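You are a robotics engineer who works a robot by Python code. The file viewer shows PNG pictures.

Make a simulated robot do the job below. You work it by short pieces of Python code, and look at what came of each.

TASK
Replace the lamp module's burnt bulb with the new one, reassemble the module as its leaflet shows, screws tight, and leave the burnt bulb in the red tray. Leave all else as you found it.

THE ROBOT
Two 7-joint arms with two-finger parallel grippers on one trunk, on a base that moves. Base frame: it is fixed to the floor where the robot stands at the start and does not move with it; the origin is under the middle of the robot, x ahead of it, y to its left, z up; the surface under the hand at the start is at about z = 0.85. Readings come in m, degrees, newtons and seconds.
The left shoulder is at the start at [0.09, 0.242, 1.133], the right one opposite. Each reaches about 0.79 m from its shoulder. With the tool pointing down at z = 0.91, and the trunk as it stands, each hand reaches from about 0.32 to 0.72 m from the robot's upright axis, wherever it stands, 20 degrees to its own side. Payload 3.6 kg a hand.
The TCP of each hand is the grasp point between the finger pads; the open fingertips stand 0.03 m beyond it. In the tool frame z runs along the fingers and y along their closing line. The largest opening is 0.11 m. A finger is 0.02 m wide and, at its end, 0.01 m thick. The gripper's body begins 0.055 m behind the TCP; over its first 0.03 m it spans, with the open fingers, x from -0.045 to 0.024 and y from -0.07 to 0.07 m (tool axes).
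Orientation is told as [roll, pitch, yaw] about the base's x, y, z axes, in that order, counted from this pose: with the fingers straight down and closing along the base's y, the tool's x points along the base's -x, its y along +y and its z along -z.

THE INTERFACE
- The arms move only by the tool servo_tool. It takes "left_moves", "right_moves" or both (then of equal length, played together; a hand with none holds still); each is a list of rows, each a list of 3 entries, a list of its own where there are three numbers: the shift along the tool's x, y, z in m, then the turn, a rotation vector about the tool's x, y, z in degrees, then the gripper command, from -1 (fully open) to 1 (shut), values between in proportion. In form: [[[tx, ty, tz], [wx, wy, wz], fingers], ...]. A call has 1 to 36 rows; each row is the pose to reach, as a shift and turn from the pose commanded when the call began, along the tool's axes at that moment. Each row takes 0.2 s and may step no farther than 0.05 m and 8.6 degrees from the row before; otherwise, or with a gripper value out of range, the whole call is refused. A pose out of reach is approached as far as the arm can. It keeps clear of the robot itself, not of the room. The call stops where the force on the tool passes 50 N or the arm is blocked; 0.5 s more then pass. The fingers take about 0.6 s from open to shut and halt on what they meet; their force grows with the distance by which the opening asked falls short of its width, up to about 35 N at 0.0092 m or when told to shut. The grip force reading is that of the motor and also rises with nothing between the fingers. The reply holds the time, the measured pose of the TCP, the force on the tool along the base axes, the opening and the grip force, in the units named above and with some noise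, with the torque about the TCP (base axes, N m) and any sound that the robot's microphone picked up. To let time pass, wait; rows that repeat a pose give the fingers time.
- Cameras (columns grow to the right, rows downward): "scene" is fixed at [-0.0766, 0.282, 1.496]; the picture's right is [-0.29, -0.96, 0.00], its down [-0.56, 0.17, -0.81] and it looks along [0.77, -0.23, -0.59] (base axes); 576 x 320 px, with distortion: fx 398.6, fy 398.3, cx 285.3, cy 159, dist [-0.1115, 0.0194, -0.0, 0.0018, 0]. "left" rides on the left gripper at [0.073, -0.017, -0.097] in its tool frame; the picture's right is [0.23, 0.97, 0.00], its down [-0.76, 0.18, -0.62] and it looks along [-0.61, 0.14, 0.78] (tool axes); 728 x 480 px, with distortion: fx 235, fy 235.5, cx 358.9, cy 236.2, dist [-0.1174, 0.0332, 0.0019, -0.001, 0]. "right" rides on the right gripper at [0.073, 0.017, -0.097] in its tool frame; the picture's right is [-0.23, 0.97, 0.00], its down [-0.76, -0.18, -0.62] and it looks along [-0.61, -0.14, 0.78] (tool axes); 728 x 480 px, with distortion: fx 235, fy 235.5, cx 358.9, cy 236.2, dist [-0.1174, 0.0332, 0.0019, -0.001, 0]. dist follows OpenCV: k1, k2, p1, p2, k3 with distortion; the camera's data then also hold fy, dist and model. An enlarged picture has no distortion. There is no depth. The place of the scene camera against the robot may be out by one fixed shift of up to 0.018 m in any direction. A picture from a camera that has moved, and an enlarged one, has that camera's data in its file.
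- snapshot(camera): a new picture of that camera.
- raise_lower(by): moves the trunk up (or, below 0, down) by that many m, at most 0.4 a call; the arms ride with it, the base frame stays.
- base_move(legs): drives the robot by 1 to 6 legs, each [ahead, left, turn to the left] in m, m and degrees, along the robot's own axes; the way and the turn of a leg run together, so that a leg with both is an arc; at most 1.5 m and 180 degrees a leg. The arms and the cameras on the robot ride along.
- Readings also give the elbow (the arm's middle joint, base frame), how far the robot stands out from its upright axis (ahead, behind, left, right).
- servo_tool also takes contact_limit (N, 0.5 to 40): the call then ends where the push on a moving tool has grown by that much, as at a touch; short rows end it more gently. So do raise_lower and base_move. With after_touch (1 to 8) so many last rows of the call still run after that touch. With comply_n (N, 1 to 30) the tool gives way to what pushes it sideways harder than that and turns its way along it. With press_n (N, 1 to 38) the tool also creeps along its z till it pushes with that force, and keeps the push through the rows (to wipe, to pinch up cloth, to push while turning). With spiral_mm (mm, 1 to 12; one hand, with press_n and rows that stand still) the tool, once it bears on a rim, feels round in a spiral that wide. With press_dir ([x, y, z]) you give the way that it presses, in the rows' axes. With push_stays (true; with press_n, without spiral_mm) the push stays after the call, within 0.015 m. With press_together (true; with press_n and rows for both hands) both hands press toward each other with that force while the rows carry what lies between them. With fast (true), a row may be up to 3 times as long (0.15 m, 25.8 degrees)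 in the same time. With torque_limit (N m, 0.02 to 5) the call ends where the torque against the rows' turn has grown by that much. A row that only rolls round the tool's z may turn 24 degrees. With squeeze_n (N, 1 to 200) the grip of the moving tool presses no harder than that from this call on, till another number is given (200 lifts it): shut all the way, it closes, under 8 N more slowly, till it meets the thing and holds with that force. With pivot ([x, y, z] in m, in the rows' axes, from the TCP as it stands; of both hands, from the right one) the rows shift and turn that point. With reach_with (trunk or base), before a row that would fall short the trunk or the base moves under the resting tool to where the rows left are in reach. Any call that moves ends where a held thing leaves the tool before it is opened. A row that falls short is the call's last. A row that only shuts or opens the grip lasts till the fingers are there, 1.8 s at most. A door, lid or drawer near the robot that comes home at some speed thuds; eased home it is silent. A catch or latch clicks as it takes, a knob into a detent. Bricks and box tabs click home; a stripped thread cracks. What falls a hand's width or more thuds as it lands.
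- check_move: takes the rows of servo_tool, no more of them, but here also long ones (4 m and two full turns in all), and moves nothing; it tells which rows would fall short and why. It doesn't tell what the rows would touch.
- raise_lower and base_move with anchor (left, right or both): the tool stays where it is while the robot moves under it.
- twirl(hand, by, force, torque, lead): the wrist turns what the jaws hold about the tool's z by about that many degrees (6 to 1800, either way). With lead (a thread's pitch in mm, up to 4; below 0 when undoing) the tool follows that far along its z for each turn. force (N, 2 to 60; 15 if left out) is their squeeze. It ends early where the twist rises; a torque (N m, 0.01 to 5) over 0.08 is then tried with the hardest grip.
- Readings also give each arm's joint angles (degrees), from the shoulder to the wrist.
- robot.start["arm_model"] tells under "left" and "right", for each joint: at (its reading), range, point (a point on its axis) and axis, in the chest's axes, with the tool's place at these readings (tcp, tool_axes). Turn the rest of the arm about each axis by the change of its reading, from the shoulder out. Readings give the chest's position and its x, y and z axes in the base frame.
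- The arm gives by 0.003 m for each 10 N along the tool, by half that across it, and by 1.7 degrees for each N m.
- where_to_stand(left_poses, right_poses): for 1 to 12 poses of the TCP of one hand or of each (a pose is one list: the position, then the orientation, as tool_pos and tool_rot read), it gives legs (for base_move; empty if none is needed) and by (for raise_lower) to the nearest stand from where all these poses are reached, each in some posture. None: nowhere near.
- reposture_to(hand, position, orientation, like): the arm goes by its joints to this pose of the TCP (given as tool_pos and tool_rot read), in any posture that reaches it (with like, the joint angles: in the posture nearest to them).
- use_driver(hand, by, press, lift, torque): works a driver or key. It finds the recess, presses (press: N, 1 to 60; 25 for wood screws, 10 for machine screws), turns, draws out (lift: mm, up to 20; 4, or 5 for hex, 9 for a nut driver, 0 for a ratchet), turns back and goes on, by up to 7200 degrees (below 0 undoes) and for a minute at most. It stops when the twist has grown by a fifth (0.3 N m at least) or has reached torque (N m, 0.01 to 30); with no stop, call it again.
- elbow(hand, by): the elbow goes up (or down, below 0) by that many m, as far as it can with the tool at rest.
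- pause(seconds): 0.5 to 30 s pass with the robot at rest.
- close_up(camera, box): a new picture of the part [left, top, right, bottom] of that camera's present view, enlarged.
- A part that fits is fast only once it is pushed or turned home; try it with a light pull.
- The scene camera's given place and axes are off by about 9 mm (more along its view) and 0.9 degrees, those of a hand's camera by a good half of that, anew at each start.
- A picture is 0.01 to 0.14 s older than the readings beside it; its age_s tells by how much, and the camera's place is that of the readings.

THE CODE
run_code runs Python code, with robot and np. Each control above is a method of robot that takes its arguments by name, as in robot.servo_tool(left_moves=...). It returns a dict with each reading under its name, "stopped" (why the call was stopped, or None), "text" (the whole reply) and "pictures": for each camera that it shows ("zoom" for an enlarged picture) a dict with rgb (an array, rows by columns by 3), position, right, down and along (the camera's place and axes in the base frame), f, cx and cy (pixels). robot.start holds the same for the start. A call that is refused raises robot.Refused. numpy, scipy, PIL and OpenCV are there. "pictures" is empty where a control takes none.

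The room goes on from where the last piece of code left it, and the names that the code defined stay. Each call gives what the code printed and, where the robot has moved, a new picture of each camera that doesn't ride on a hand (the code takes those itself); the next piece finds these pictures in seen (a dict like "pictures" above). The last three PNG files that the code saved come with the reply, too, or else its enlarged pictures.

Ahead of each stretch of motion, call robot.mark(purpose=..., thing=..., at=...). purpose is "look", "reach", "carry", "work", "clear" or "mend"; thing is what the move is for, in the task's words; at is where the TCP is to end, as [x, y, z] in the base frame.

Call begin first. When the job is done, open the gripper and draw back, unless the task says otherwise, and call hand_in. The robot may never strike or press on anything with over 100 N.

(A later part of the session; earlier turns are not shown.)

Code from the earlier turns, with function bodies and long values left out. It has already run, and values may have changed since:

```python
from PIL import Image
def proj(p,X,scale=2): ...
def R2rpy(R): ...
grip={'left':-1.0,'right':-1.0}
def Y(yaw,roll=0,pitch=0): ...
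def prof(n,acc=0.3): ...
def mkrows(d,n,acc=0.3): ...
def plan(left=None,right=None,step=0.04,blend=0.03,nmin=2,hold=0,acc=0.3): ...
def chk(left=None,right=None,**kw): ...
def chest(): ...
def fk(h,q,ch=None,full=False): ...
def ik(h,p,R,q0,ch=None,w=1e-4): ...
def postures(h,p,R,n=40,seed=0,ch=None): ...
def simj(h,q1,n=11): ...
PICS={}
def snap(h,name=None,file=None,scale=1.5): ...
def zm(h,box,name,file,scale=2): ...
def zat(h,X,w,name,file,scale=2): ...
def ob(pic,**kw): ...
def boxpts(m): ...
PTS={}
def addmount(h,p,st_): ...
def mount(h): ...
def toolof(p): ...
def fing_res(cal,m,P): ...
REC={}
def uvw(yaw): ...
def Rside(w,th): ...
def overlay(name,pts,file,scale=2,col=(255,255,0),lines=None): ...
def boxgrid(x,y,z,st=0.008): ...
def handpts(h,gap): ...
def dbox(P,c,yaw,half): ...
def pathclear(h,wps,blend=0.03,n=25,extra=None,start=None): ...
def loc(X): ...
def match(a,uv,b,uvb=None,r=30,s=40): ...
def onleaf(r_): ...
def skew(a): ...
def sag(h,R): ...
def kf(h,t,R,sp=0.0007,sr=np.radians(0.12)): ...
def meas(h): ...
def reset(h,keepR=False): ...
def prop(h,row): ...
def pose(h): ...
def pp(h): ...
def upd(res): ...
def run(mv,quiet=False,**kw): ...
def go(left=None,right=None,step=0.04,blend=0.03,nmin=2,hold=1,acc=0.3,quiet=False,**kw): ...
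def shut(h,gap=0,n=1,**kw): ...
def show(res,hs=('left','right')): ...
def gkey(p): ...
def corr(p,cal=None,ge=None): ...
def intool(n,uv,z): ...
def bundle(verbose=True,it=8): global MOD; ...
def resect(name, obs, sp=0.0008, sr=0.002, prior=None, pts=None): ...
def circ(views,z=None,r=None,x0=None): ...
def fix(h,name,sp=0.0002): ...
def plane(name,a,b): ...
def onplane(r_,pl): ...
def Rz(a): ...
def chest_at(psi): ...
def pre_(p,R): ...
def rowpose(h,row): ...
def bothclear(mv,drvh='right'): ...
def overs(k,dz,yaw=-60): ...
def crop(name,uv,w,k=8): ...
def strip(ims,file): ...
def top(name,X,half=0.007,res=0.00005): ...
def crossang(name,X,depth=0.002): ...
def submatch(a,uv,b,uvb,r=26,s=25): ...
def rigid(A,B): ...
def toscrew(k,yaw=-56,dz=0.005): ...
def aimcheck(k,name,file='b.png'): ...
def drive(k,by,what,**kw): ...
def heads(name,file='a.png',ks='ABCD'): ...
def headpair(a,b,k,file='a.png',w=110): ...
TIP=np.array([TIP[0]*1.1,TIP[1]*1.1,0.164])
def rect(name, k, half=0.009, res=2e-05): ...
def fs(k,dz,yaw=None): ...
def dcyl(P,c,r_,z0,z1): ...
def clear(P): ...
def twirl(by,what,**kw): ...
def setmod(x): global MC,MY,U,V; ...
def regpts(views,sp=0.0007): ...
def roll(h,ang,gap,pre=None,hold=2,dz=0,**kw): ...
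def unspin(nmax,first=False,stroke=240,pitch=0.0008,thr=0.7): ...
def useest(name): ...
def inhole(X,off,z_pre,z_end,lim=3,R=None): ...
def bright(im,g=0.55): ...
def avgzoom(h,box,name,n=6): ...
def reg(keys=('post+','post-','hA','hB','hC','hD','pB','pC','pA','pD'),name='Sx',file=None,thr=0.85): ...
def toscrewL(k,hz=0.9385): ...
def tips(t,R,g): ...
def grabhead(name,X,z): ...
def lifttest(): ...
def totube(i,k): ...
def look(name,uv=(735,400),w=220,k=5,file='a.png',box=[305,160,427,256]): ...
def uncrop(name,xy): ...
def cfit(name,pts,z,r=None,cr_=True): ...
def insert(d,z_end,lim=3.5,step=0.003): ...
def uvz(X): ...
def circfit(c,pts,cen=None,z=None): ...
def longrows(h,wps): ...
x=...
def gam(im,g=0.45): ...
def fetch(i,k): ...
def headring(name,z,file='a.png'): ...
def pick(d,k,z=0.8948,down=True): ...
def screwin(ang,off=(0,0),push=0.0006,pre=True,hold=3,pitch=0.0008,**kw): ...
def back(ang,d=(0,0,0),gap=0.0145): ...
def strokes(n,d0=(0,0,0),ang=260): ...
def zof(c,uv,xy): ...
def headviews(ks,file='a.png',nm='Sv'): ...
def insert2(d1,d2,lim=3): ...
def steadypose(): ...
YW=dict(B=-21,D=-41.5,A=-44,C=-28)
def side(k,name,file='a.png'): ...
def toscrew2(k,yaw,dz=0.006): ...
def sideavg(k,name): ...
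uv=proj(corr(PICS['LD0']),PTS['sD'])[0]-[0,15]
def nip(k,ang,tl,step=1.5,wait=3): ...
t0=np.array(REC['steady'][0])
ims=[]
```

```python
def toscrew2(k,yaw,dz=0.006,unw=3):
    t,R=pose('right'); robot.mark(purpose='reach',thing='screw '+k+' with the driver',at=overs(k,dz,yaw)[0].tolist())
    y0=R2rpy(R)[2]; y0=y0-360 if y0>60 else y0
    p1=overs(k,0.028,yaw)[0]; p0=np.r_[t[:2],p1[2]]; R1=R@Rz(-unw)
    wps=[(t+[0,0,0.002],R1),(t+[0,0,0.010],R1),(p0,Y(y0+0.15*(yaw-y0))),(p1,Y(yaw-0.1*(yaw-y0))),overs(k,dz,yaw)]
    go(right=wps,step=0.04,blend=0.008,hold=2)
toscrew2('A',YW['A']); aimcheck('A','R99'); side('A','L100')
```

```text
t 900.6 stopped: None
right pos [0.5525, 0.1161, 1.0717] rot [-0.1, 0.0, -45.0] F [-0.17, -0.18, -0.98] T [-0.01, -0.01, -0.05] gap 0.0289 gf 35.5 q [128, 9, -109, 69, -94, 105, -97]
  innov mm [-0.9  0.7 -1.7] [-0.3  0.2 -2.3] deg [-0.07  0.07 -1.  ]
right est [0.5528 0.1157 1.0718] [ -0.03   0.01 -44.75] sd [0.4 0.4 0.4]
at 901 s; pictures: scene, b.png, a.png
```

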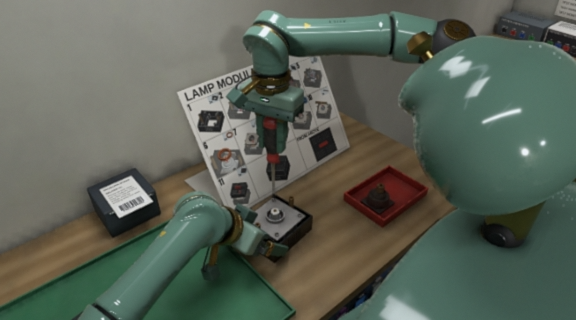

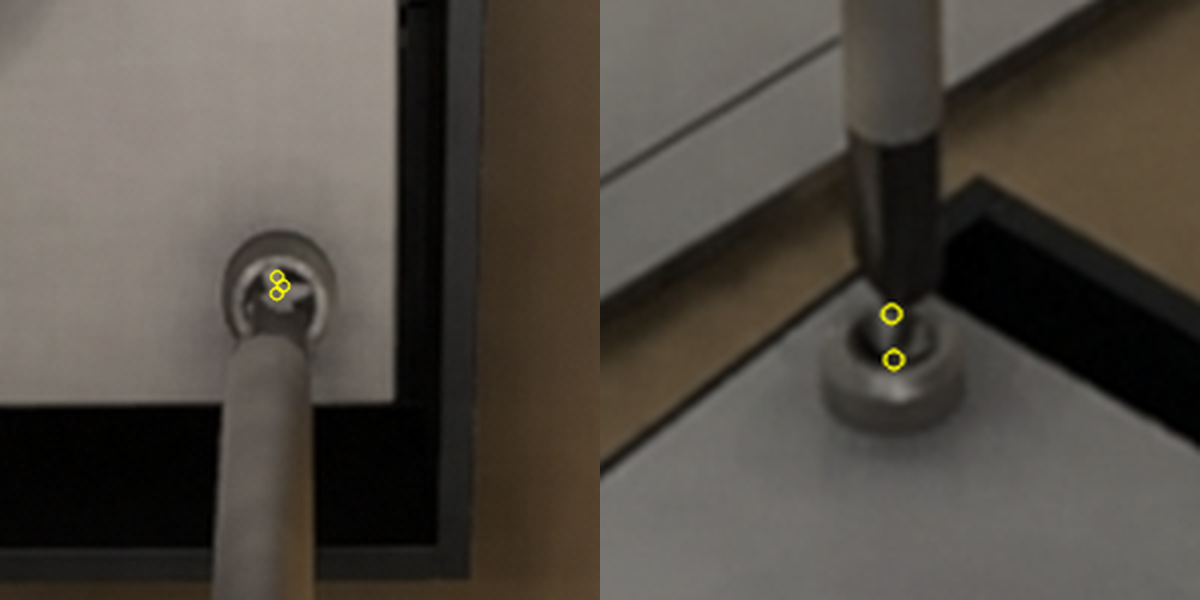

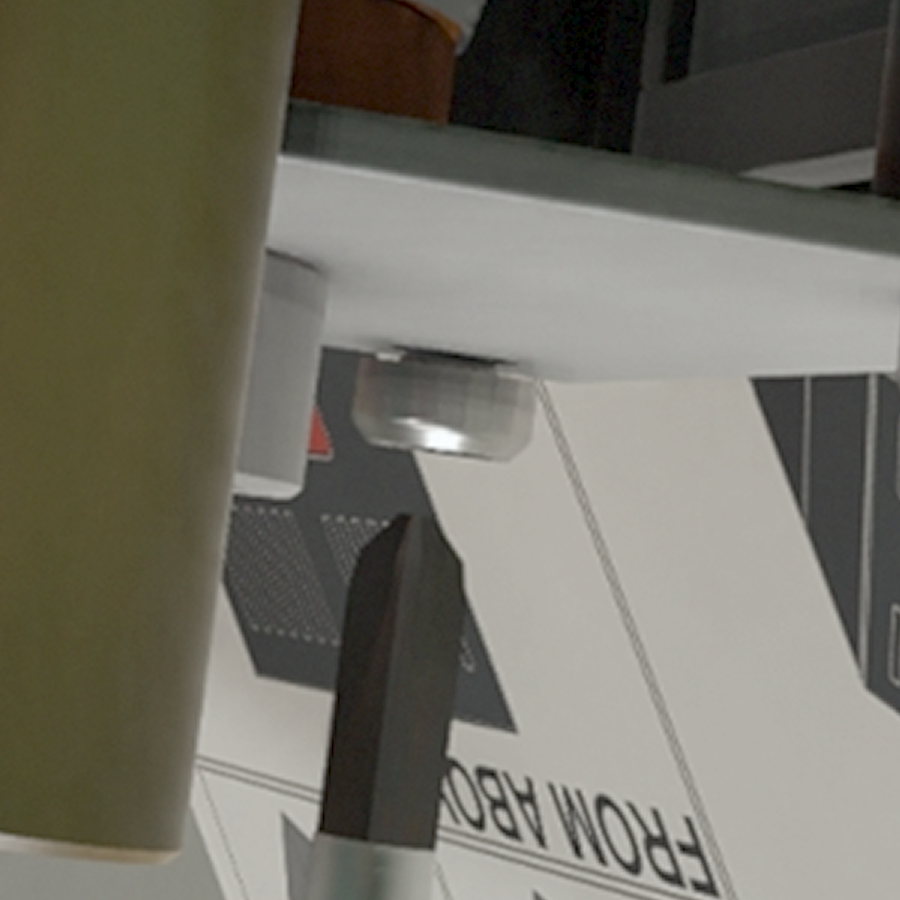

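```python
res=drive('A',900,'screw A, tighten it')
side('A','L101')
```

```text
t 954.6 stopped: the twist has grown
left pos [0.4747, 0.1734, 0.8913] rot [0.2, -42.4, -57.8] F [-0.2, 0.6, 1.8] T [-0.18, -0.22, -0.08] gap 0.1038 gf 35.0 q [68, 36, -67, 108, 91, -68, 8]
right pos [0.5536, 0.1158, 1.0642] rot [-0.2, 0.9, 98.7] F [0.3, -1.1, 0.8] T [-0.06, -0.02, 0.01] gap 0.0289 gf 34.9 q [124, 10, -104, 69, -102, 110, 119]
  | turned: 385.0
  | stopped: the twist has grown
at 955 s; pictures: scene, a.png
```

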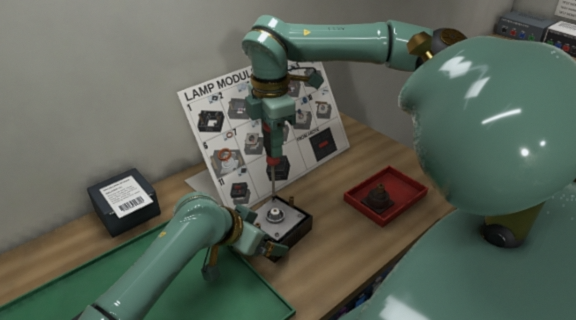

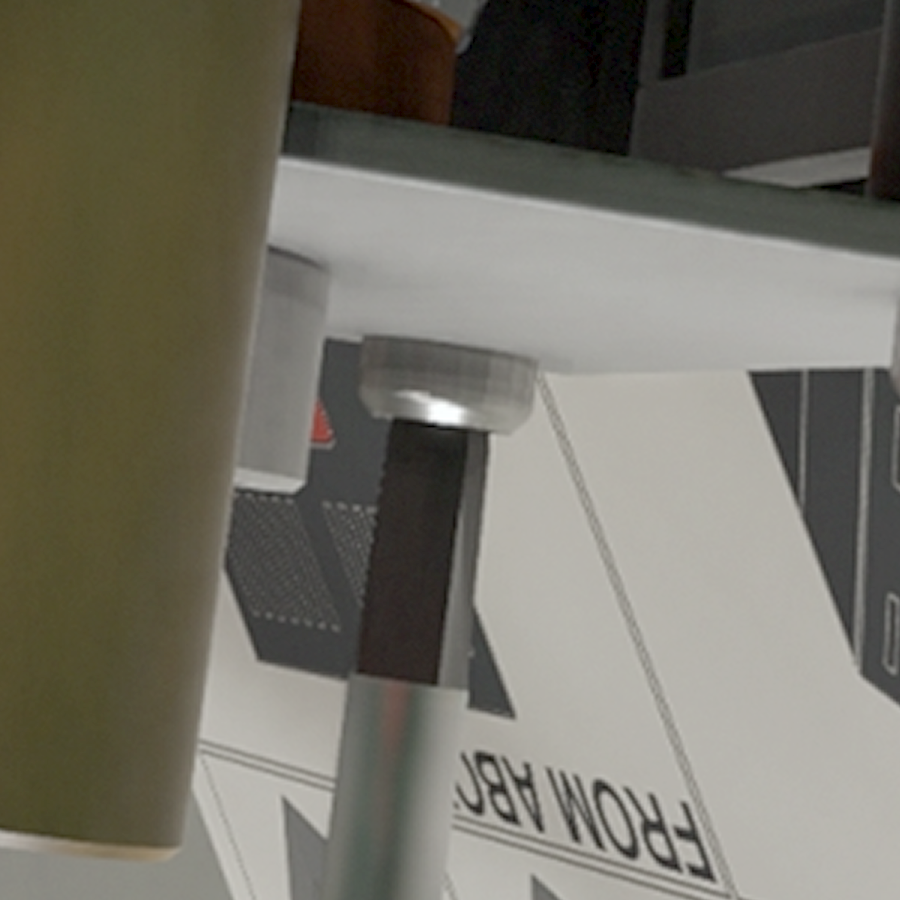

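```python
sideavg('A','LA0')
res=nip('A',10,0.32,step=1.0,wait=2)
sideavg('A','LA1'); uv=proj(corr(PICS['LA0']),PTS['sA'])[0]-[0,15]
strip([gam(crop('H0A',(728,465),100,6),0.6)]+[gam(crop(n,uv,100,6),0.6) for n in('LA0','LA1')],'a.png')
```

```text
t 958.3 stopped: None
left pos [0.4746, 0.1737, 0.8913] rot [0.2, -42.4, -58.0] F [1.71, 1.1, 0.9] T [-0.22, -0.23, -0.18] gap 0.1038 gf 34.9 q [68, 36, -67, 108, 92, -68, 8]
right pos [0.5525, 0.1154, 1.0643] rot [-0.7, 0.7, 89.0] F [-0.2, -1.11, 11.44] T [-0.1, 0.05, 0.34] gap 0.0289 gf 34.6 q [124, 10, -103, 70, -102, 110, 129]
[-0.2, -1.11, 11.44]
at 958 s; pictures: scene, a.png
```

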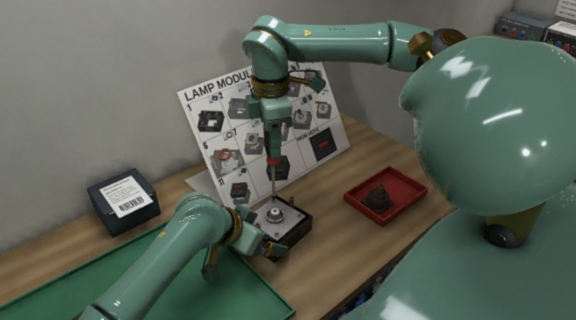

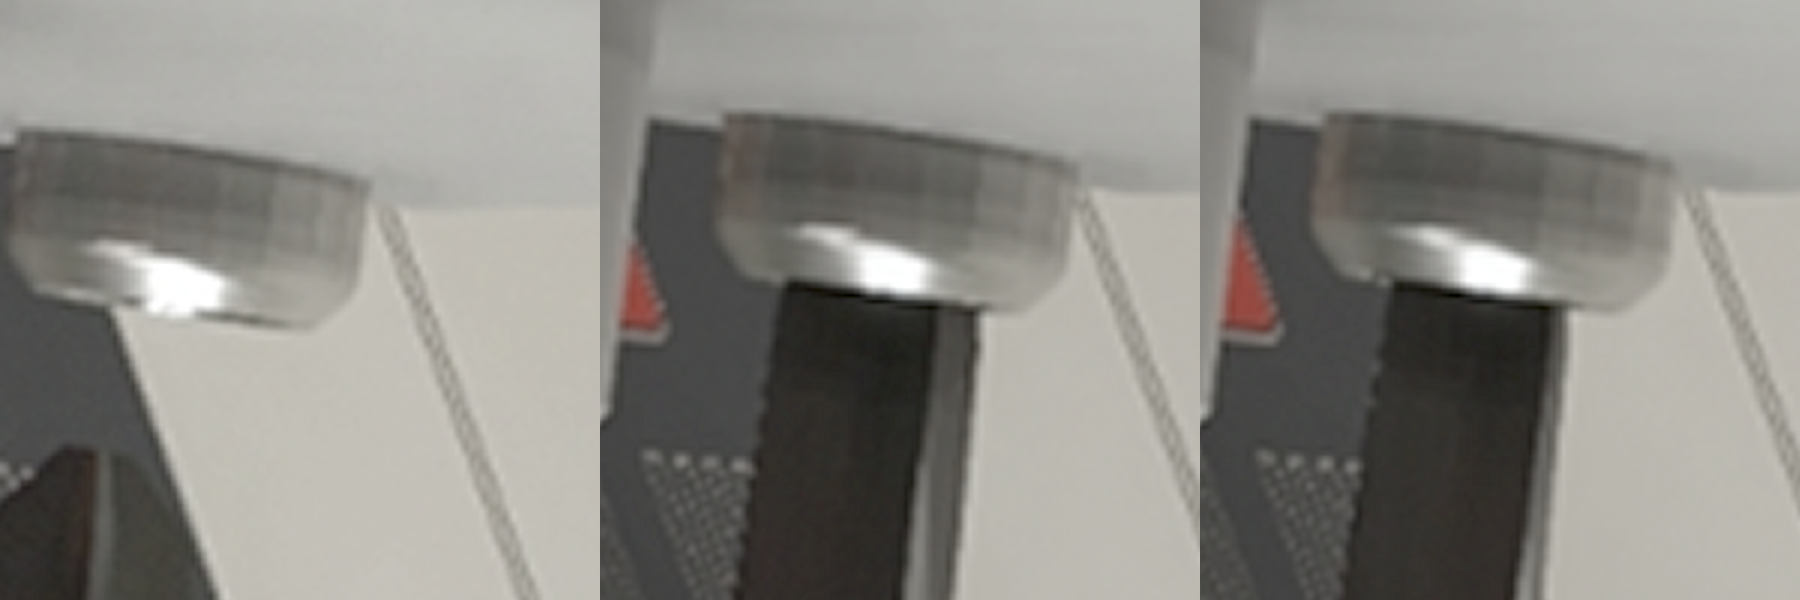

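```python
def cen(n,k): 
    p=PICS[n]; return np.array([2*p['cx'],2*p['cy']]),p['f']
def same(n,ref,uv,w,k):
    p=PICS[n]; q=PICS[ref]; x=(np.array(uv)-2*np.array([q['cx'],q['cy']]))/q['f']; uv2=x*p['f']+2*np.array([p['cx'],p['cy']])
    im=Image.fromarray(np.clip(p['rgb'],0,255).astype(np.uint8)); w2=w*p['f']/q['f']
    im=im.resize((im.width*2,im.height*2),Image.LANCZOS)
    return gam(im.transform((w*k,w*k),Image.EXTENT,(uv2[0]-w2/2,uv2[1]-w2/2,uv2[0]+w2/2,uv2[1]+w2/2),Image.BICUBIC),0.6)
for n in ['H0A','H1A','H3A','H0C','H1C','H2C','H3C','H4C']: print(n,np.allclose(PICS[n]['along'],PICS['H0A']['along'],atol=0.02),end=' ')
strip([same(n,'H0A',(718,465),100,6) for n in ('H0A','H1A','H3A')],'a.png')
strip([same(n,'H0C',(728,465),150,4) for n in ('H0C','H3C','H4C')],'b.png')
```

```text
H0A True H1A True H3A True H0C True H1C True H2C True H3C True H4C True
at 958 s; pictures: a.png, b.png
```

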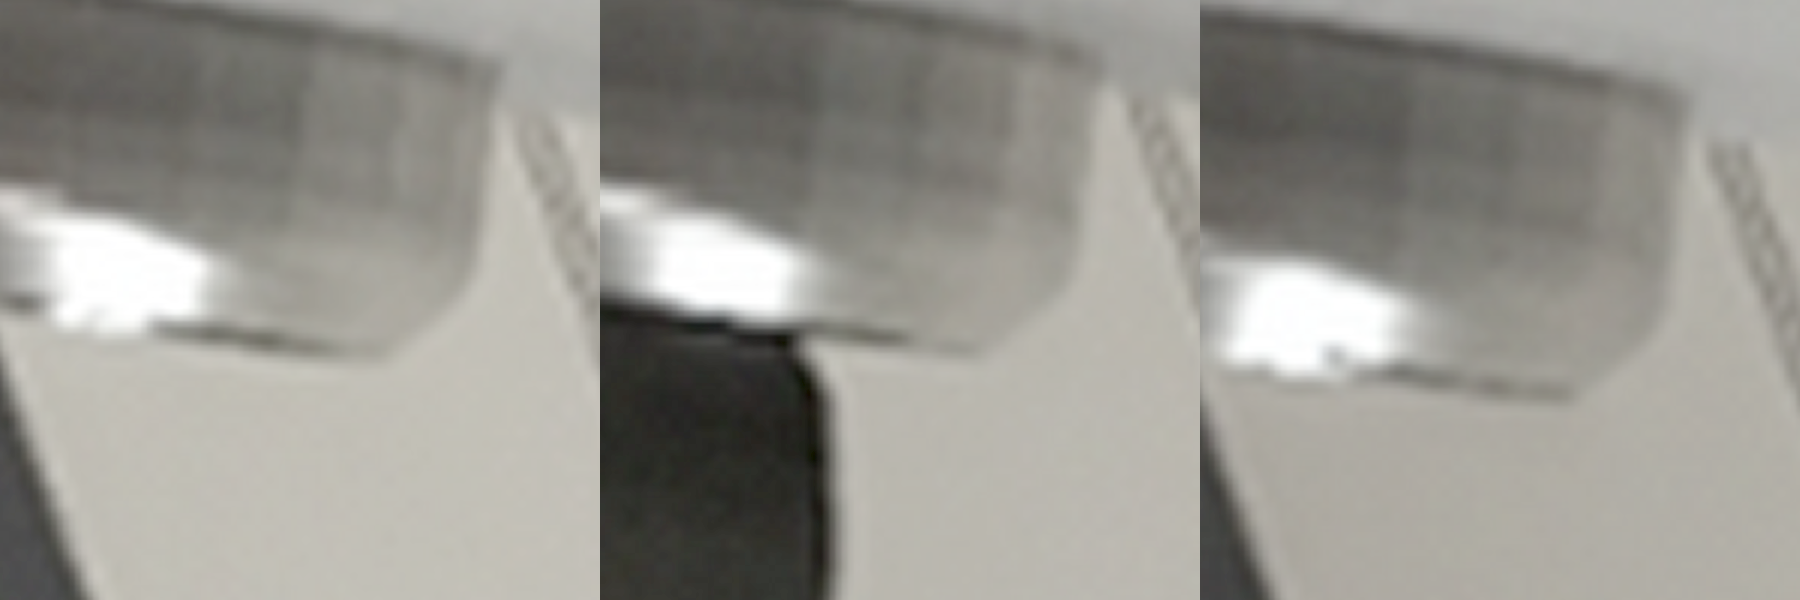

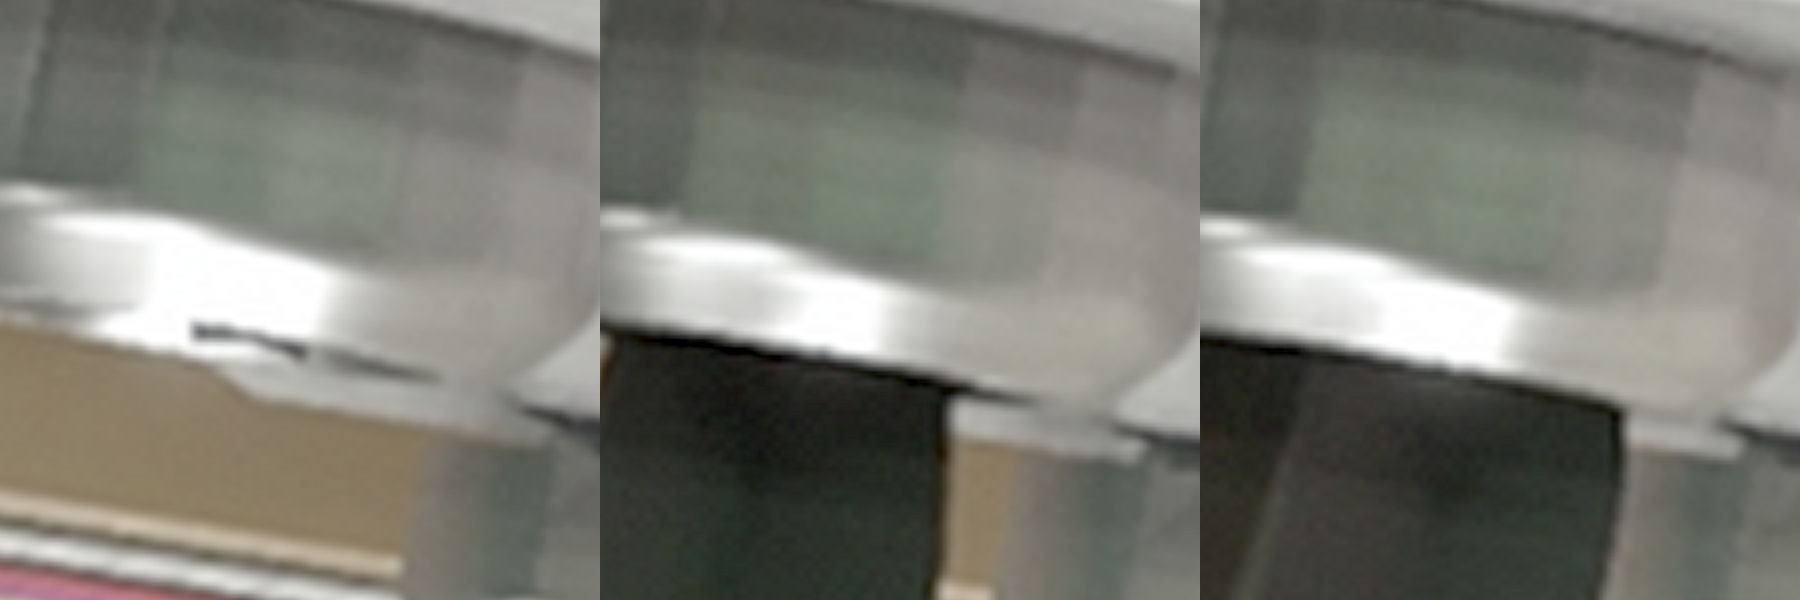

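```python
print(PICS['H0A']['rgb'].shape,PICS['LA1']['rgb'].shape,PICS['H0A']['f'],PICS['LA1']['f'],PICS['LD2']['f'],PICS['H0D']['f'])
uv=proj(corr(PICS['LA0']),PTS['sA'])[0]-[0,15]
a=gam(crop('H0A',(728-18+10,465-13),60,10),0.6); b=gam(crop('LA1',uv+[10,-16],60,10),0.6); c_=gam(crop('H3A',(728-18+10,465-13)+2*np.array([PICS['H3A']['cx']-PICS['H0A']['cx'],PICS['H3A']['cy']-PICS['H0A']['cy']])+[0,2.7],60,10),0.6)
strip([a,b,c_],'a.png')
```

```text
(479, 728, 3) (479, 728, 3) 1366.3 1367.5 1340.3 1340.3
at 958 s; pictures: a.png
```

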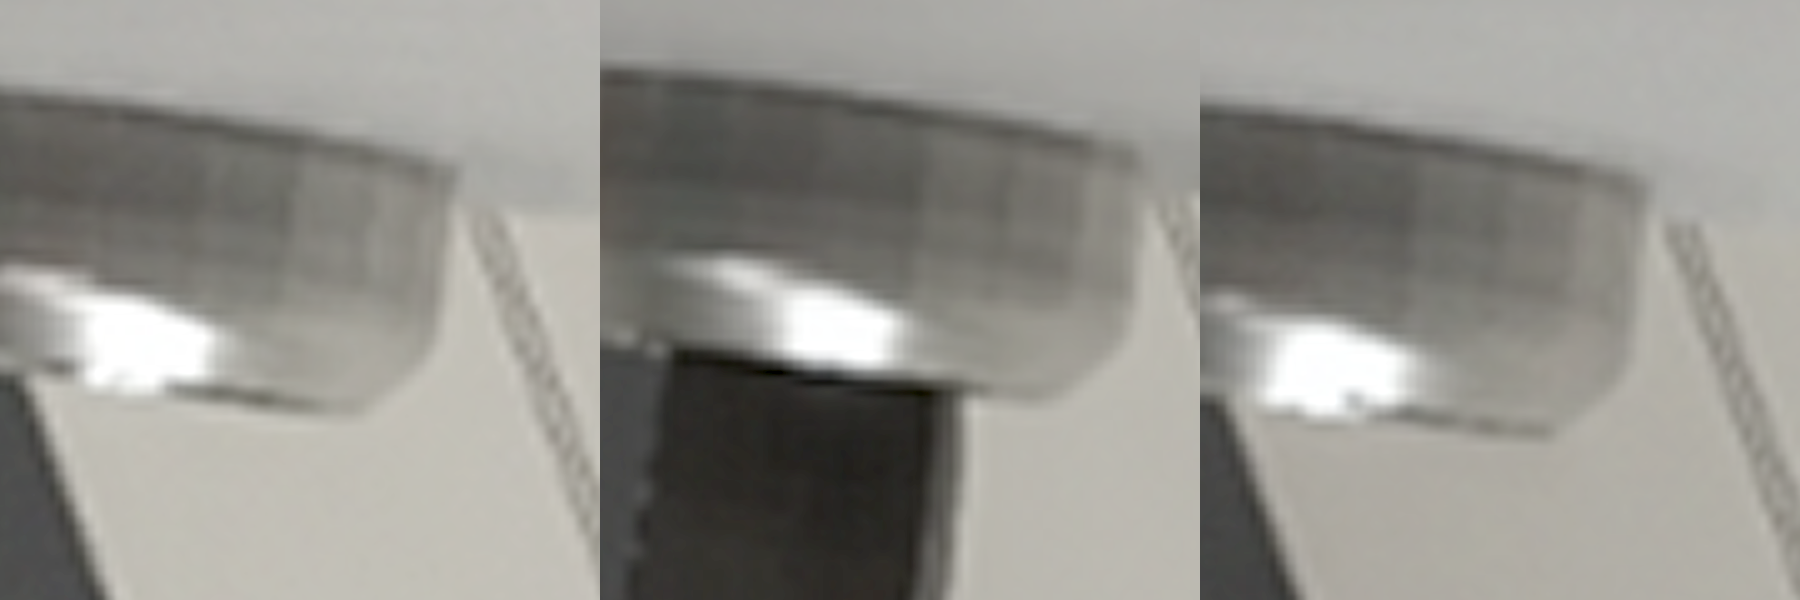

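```python
res=nip('A',4.5,0.2,wait=0)
toscrew2('C',YW['C'],dz=0.0072); aimcheck('C','R102'); side('C','L103')
p=zat('right',PTS['sA'],122,'R104',None); useest('R104'); gam(top('R104',PTS['sA']),0.6).resize((500,500)).save('c.png')
```

```text
t 959.8 stopped: None
left pos [0.4746, 0.1737, 0.8913] rot [0.2, -42.4, -58.0] F [1.58, 1.65, 0.28] T [-0.13, -0.01, -0.09] gap 0.1038 gf 34.7 q [68, 36, -67, 108, 92, -68, 8]
right pos [0.5524, 0.1144, 1.0625] rot [-0.3, 0.6, 84.6] F [-0.81, -1.17, 11.47] T [-0.09, 0.16, 0.32] gap 0.0289 gf 34.5 q [124, 10, -103, 69, -102, 110, 133]
[-0.81, -1.17, 11.47]
Traceback (most recent call last):
  File "code200", line 2, in <module>
    toscrew2('C',YW['C'],dz=0.0072); aimcheck('C','R102'); side('C','L103')
    ~~~~~~~~^^^^^^^^^^^^^^^^^^^^^^^
  File "code195", line 6, in toscrew2
    go(right=wps,step=0.04,blend=0.008,hold=2)
    ~~^^^^^^^^^^^^^^^^^^^^^^^^^^^^^^^^^^^^^^^^
  File "code27", line 45, in go
    return run(plan(left,right,step,blend,nmin,hold,acc),quiet,**kw)
  File "code27", line 32, in run
    res=upd(robot.servo_tool(**mv,**kw)); odd=any(k in kw for k in('press_n','comply_n','pivot','spiral_mm'))
            ~~~~~~~~~~~~~~~~^^^^^^^^^^^
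Refused: the rows must be a list of 1 to 36 entries
at 960 s; pictures: scene
```

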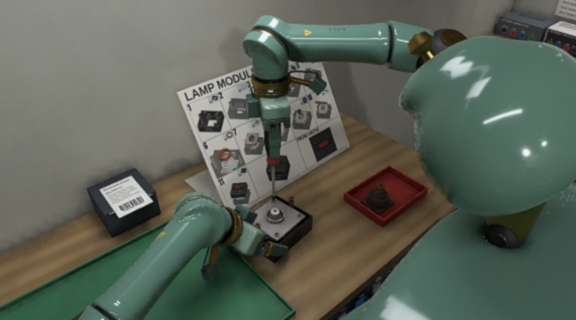

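```python
sideavg('A','LA2')
strip([gam(crop(n,uv,100,6),0.6) for n in('LA0','LA1','LA2')],'a.png')
r_=robot.snapshot(camera='left'); print([k for k in r_ if k!='pictures'][:30])
if 'right_torque' in r_:
    T=np.array([[*(x:=robot.snapshot(camera='left'))['right_torque'],*x['right_ft_force'],*x['left_torque']] for i in range(12)]); print(T.mean(0).round(3),T.std(0).round(3))
```

```text
['stopped', 'text', 'taken']
at 960 s; pictures: a.png
```

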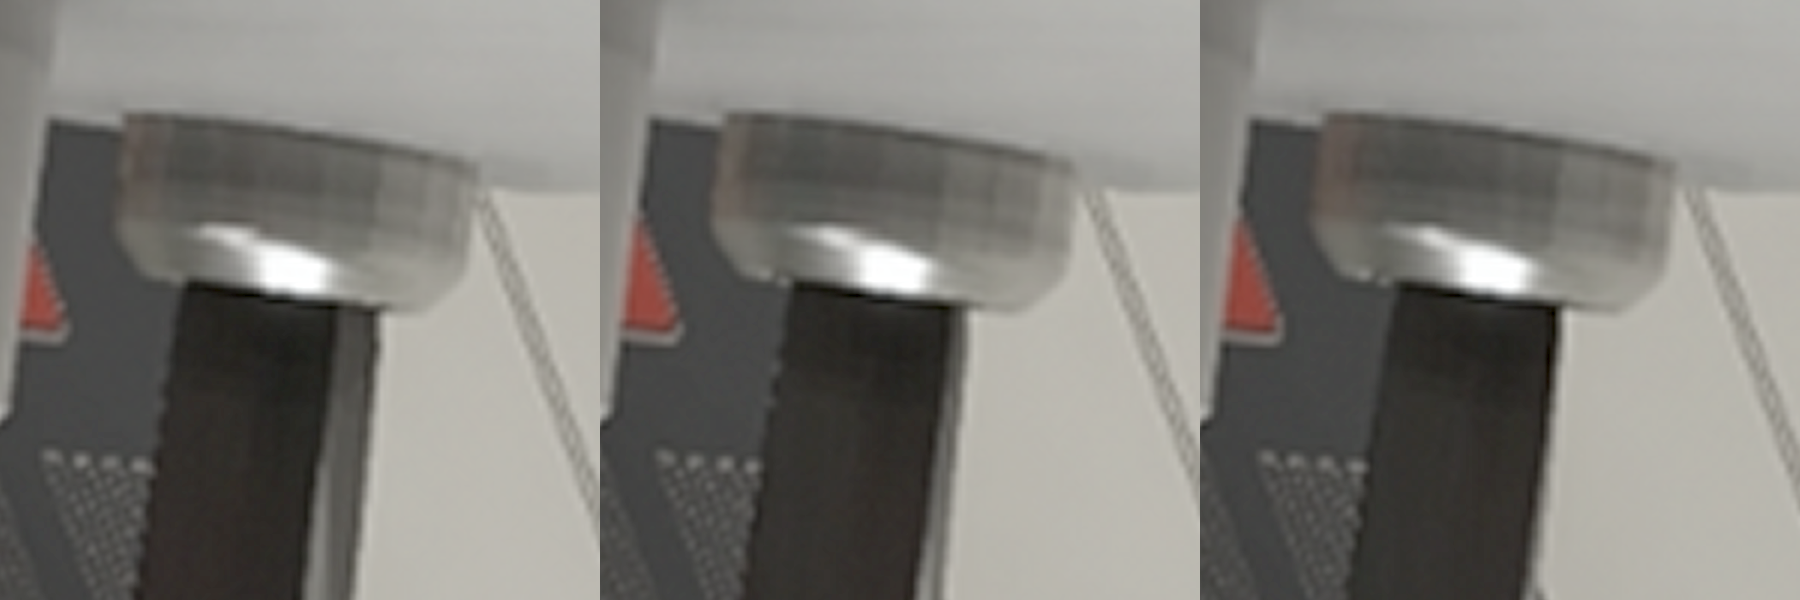

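```python
YW['C']=-118
toscrew2('C',YW['C'],dz=0.0072); aimcheck('C','R102'); side('C','L103')
p=zat('right',PTS['sA'],122,'R104',None); useest('R104'); gam(top('R104',PTS['sA']),0.6).resize((500,500)).save('c.png')
```

```text
t 966.7 stopped: None
right pos [0.4571, 0.1379, 1.0728] rot [0.0, 0.3, -118.8] F [-0.22, -0.31, -0.82] T [0.03, 0.03, 0.01] gap 0.0289 gf 34.7 q [129, 10, -101, 87, -95, 104, -4]
  innov mm [ 2.6 -0.8 -1.7] [ 0.8 -0.6  0.4] deg [ 0.26 -0.14 -0.8 ]
right est [0.456  0.1382 1.0738] [  -0.04    0.21 -118.53] sd [0.4 0.4 0.4]
at 967 s; pictures: scene, b.png, a.png, c.png
```

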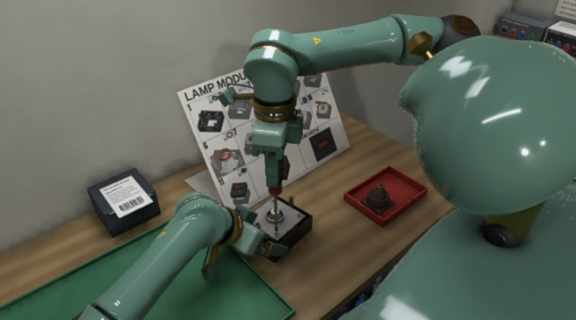

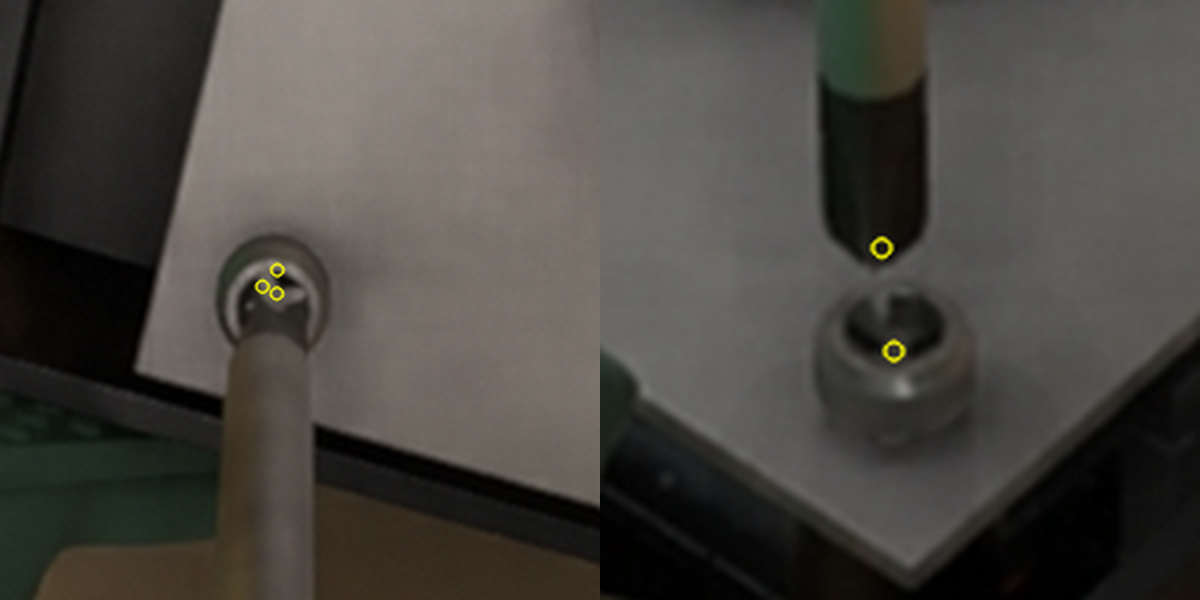

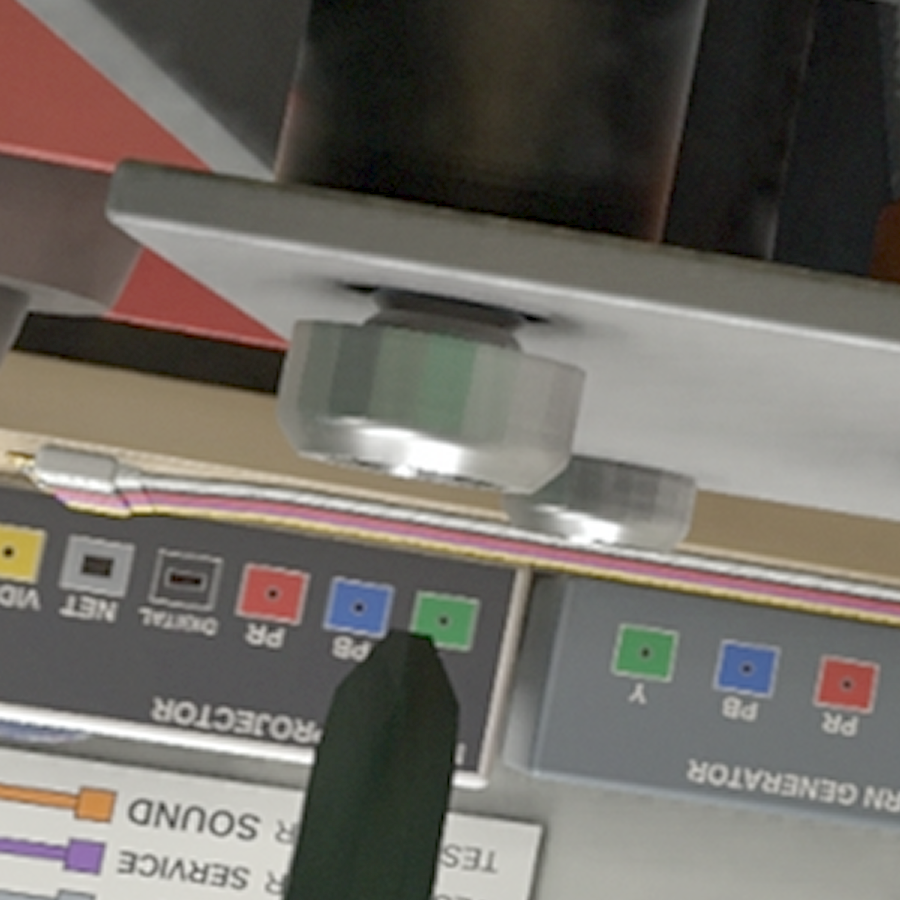

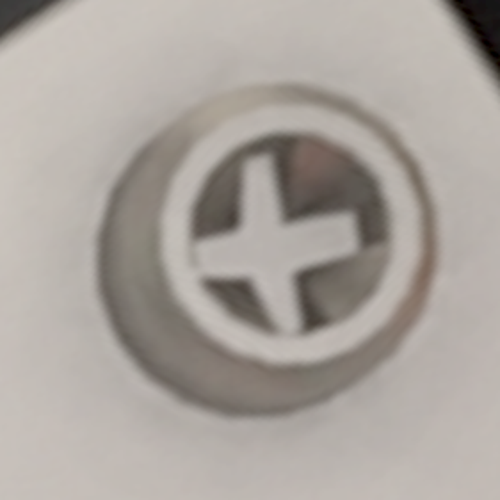

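```python
res=drive('C',1200,'screw C, tighten it')
side('C','L105')
```

```text
t 1028.6 stopped: None
left pos [0.4749, 0.1735, 0.8913] rot [0.2, -42.0, -57.8] F [-1.0, -1.1, 1.0] T [0.2, -0.13, -0.07] gap 0.1038 gf 34.5 q [68, 36, -67, 108, 92, -69, 8]
right pos [0.4538, 0.1372, 1.0675] rot [-0.1, 0.8, 108.6] F [-0.7, 0.1, -1.1] T [0.01, 0.01, 0.01] gap 0.0289 gf 35.1 q [125, 10, -97, 88, -102, 109, 129]
  | turned: 634.0
at 1029 s; pictures: scene, a.png
```

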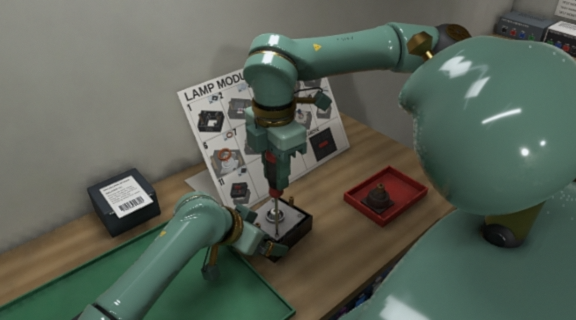

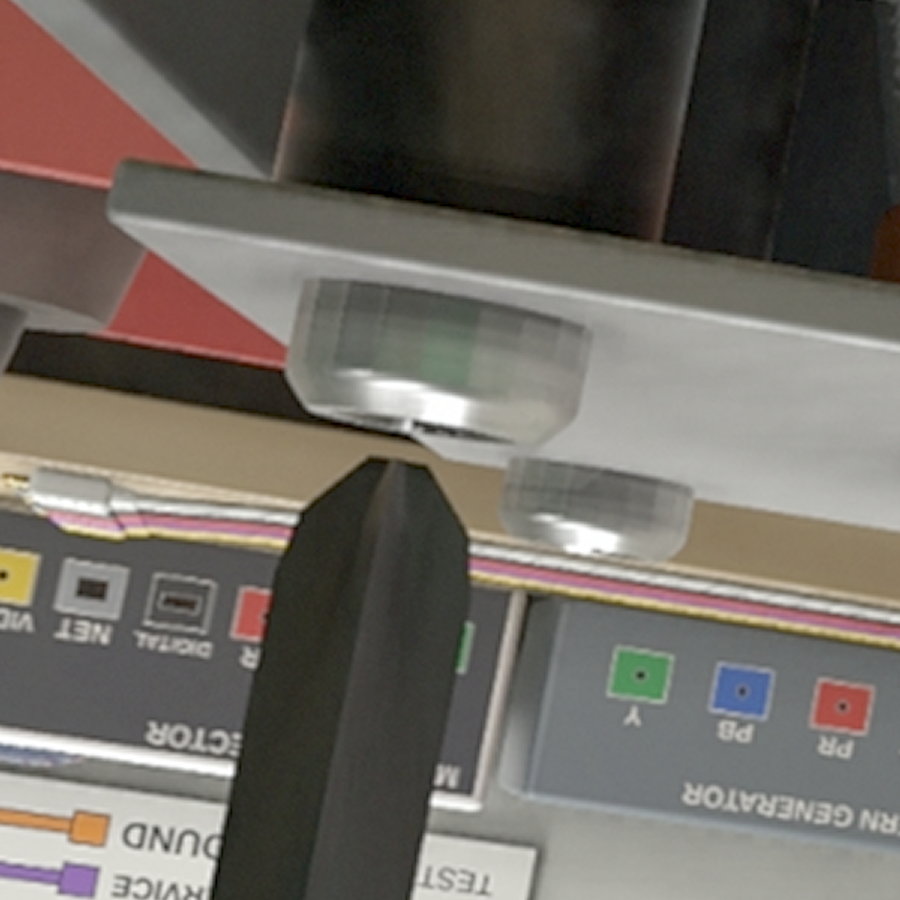

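```python
avgzoom('right',[303,116,425,196],'R106',6); useest('R106'); t,R=pose('right')
overlay('R106',[PTS['sC'],t+R@TIP],'tmp.png'); uv=proj(corr(PICS['R106']),PTS['sC'])[0]; print(uv,proj(corr(PICS['R106']),t+R@TIP),(t+R@TIP-PTS['sC'])*1000)
import os; os.remove('tmp.png')
a=gam(crop('R106',uv,140,5),0.55); b=gam(top('R106',PTS['sC']),0.55).resize((700,700),Image.LANCZOS); strip([a,b],'a.png')
headviews('BC',file='b.png')
```

```text
[592.0602 289.1365] [[615.4071 259.5689]] [-1.8894 -2.8457  0.3429]
at 1029 s; pictures: a.png, b.png
```

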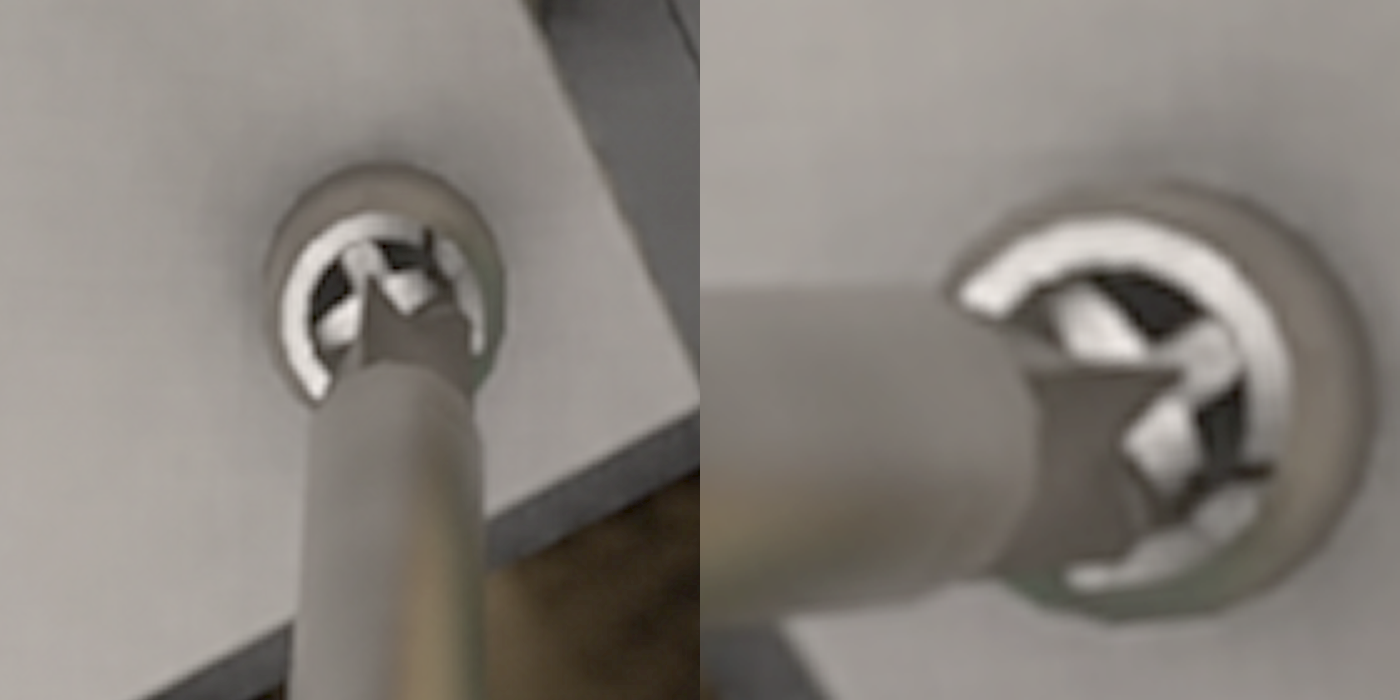

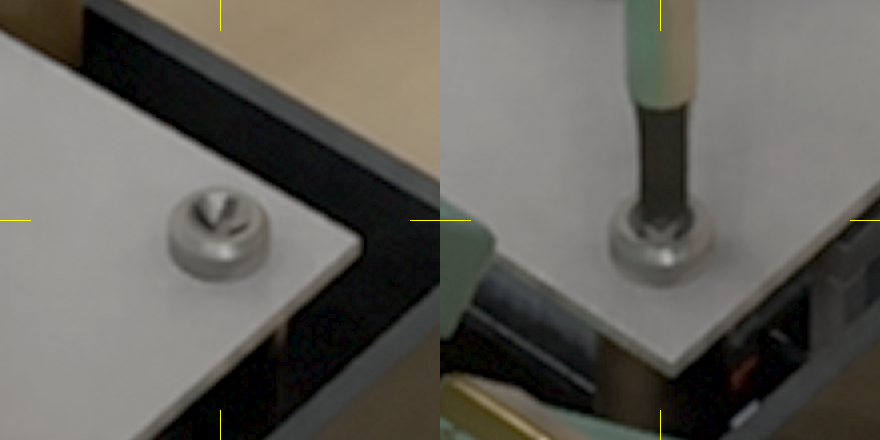

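```python
sideavg('C','LC0')
res=nip('C',20,0.34,step=2.0,wait=5)
sideavg('C','LC1'); uv=proj(corr(PICS['LC0']),PTS['sC'])[0]-[15,15]
strip([gam(crop('H0C',(728-28,465-5),130,5),0.6)]+[gam(crop(n,uv,130,5),0.6) for n in('LC0','LC1')],'a.png')
```

```text
t 1033.0 stopped: None
left pos [0.4749, 0.1735, 0.8913] rot [0.2, -42.0, -57.9] F [1.96, 0.7, 1.05] T [-0.05, -0.04, -0.31] gap 0.1038 gf 35.0 q [68, 36, -67, 108, 92, -69, 8]
right pos [0.4543, 0.137, 1.0633] rot [-0.2, 0.5, 88.8] F [-0.35, -0.58, 11.68] T [-0.17, 0.06, 0.22] gap 0.0289 gf 35.8 q [124, 10, -96, 88, -103, 109, 149]
[-0.35, -0.58, 11.68]
at 1033 s; pictures: scene, a.png
```

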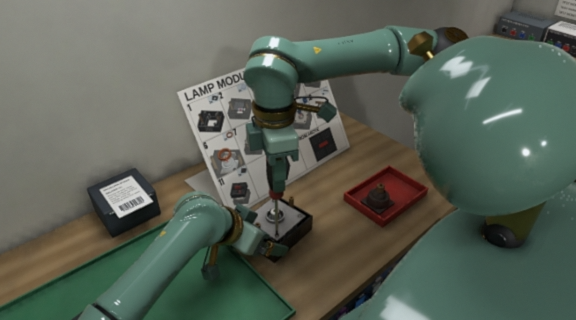

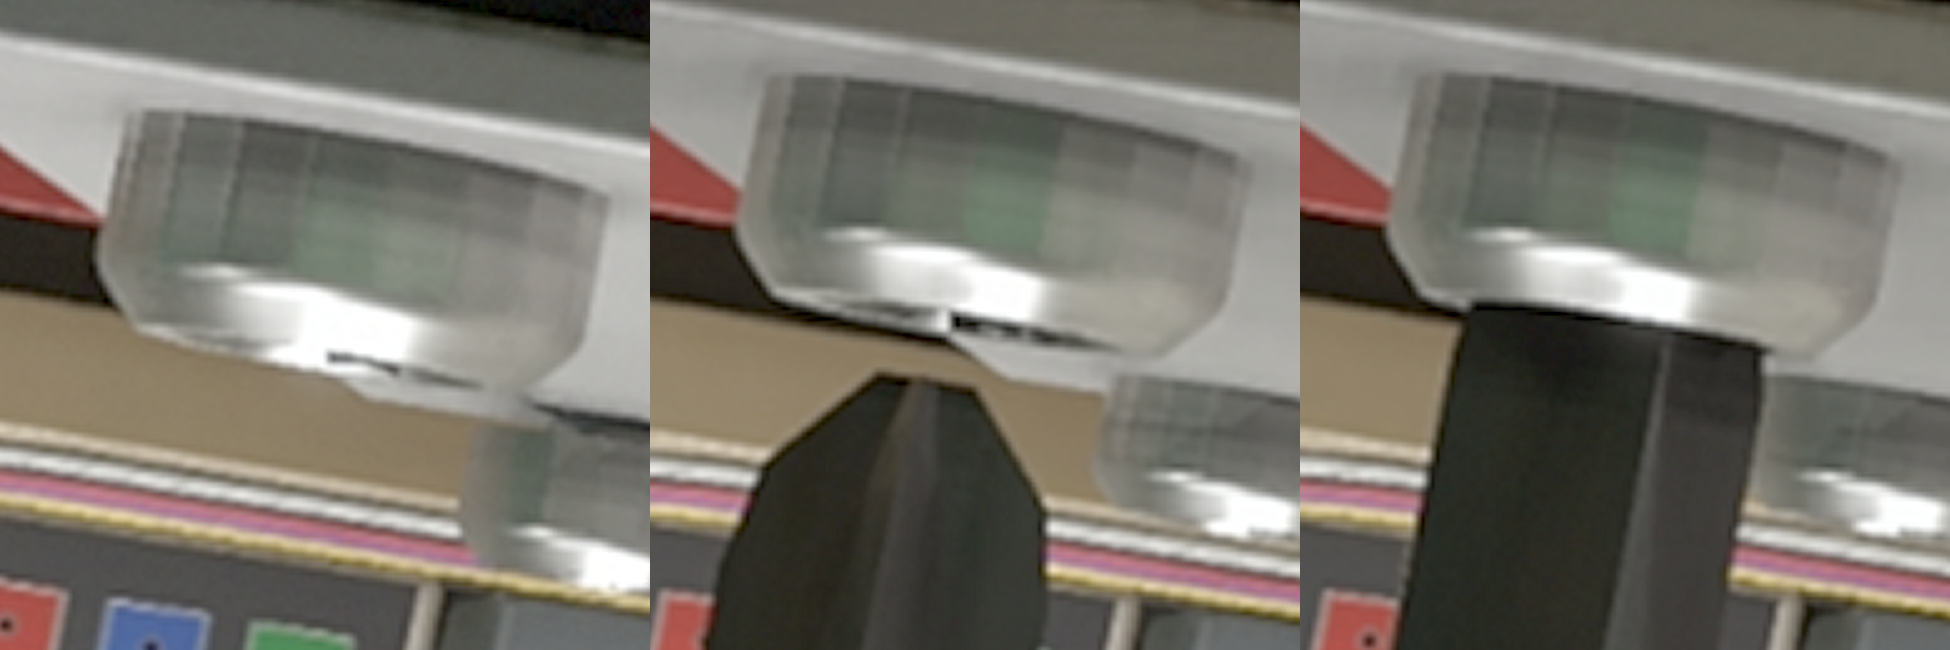

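```python
res=nip('C',19.5,0.2,step=1.5,wait=0)
sideavg('C','LC2')
strip([gam(crop('H0C',(728-28,465-5),130,5),0.6)]+[gam(crop(n,uv,130,5),0.6) for n in('LC1','LC2')],'a.png')
```

```text
t 1036.2 stopped: None
left pos [0.4748, 0.1735, 0.8913] rot [0.1, -42.1, -58.0] F [2.4, 0.9, 0.96] T [-0.06, 0.15, -0.11] gap 0.1038 gf 35.1 q [68, 36, -67, 108, 92, -69, 8]
right pos [0.4542, 0.1365, 1.0633] rot [0.0, 0.5, 69.3] F [-0.69, -0.49, 10.51] T [-0.14, 0.12, 0.21] gap 0.0289 gf 34.9 q [123, 10, -95, 88, -105, 110, 168]
[-0.69, -0.49, 10.51]
at 1036 s; pictures: scene, a.png
```

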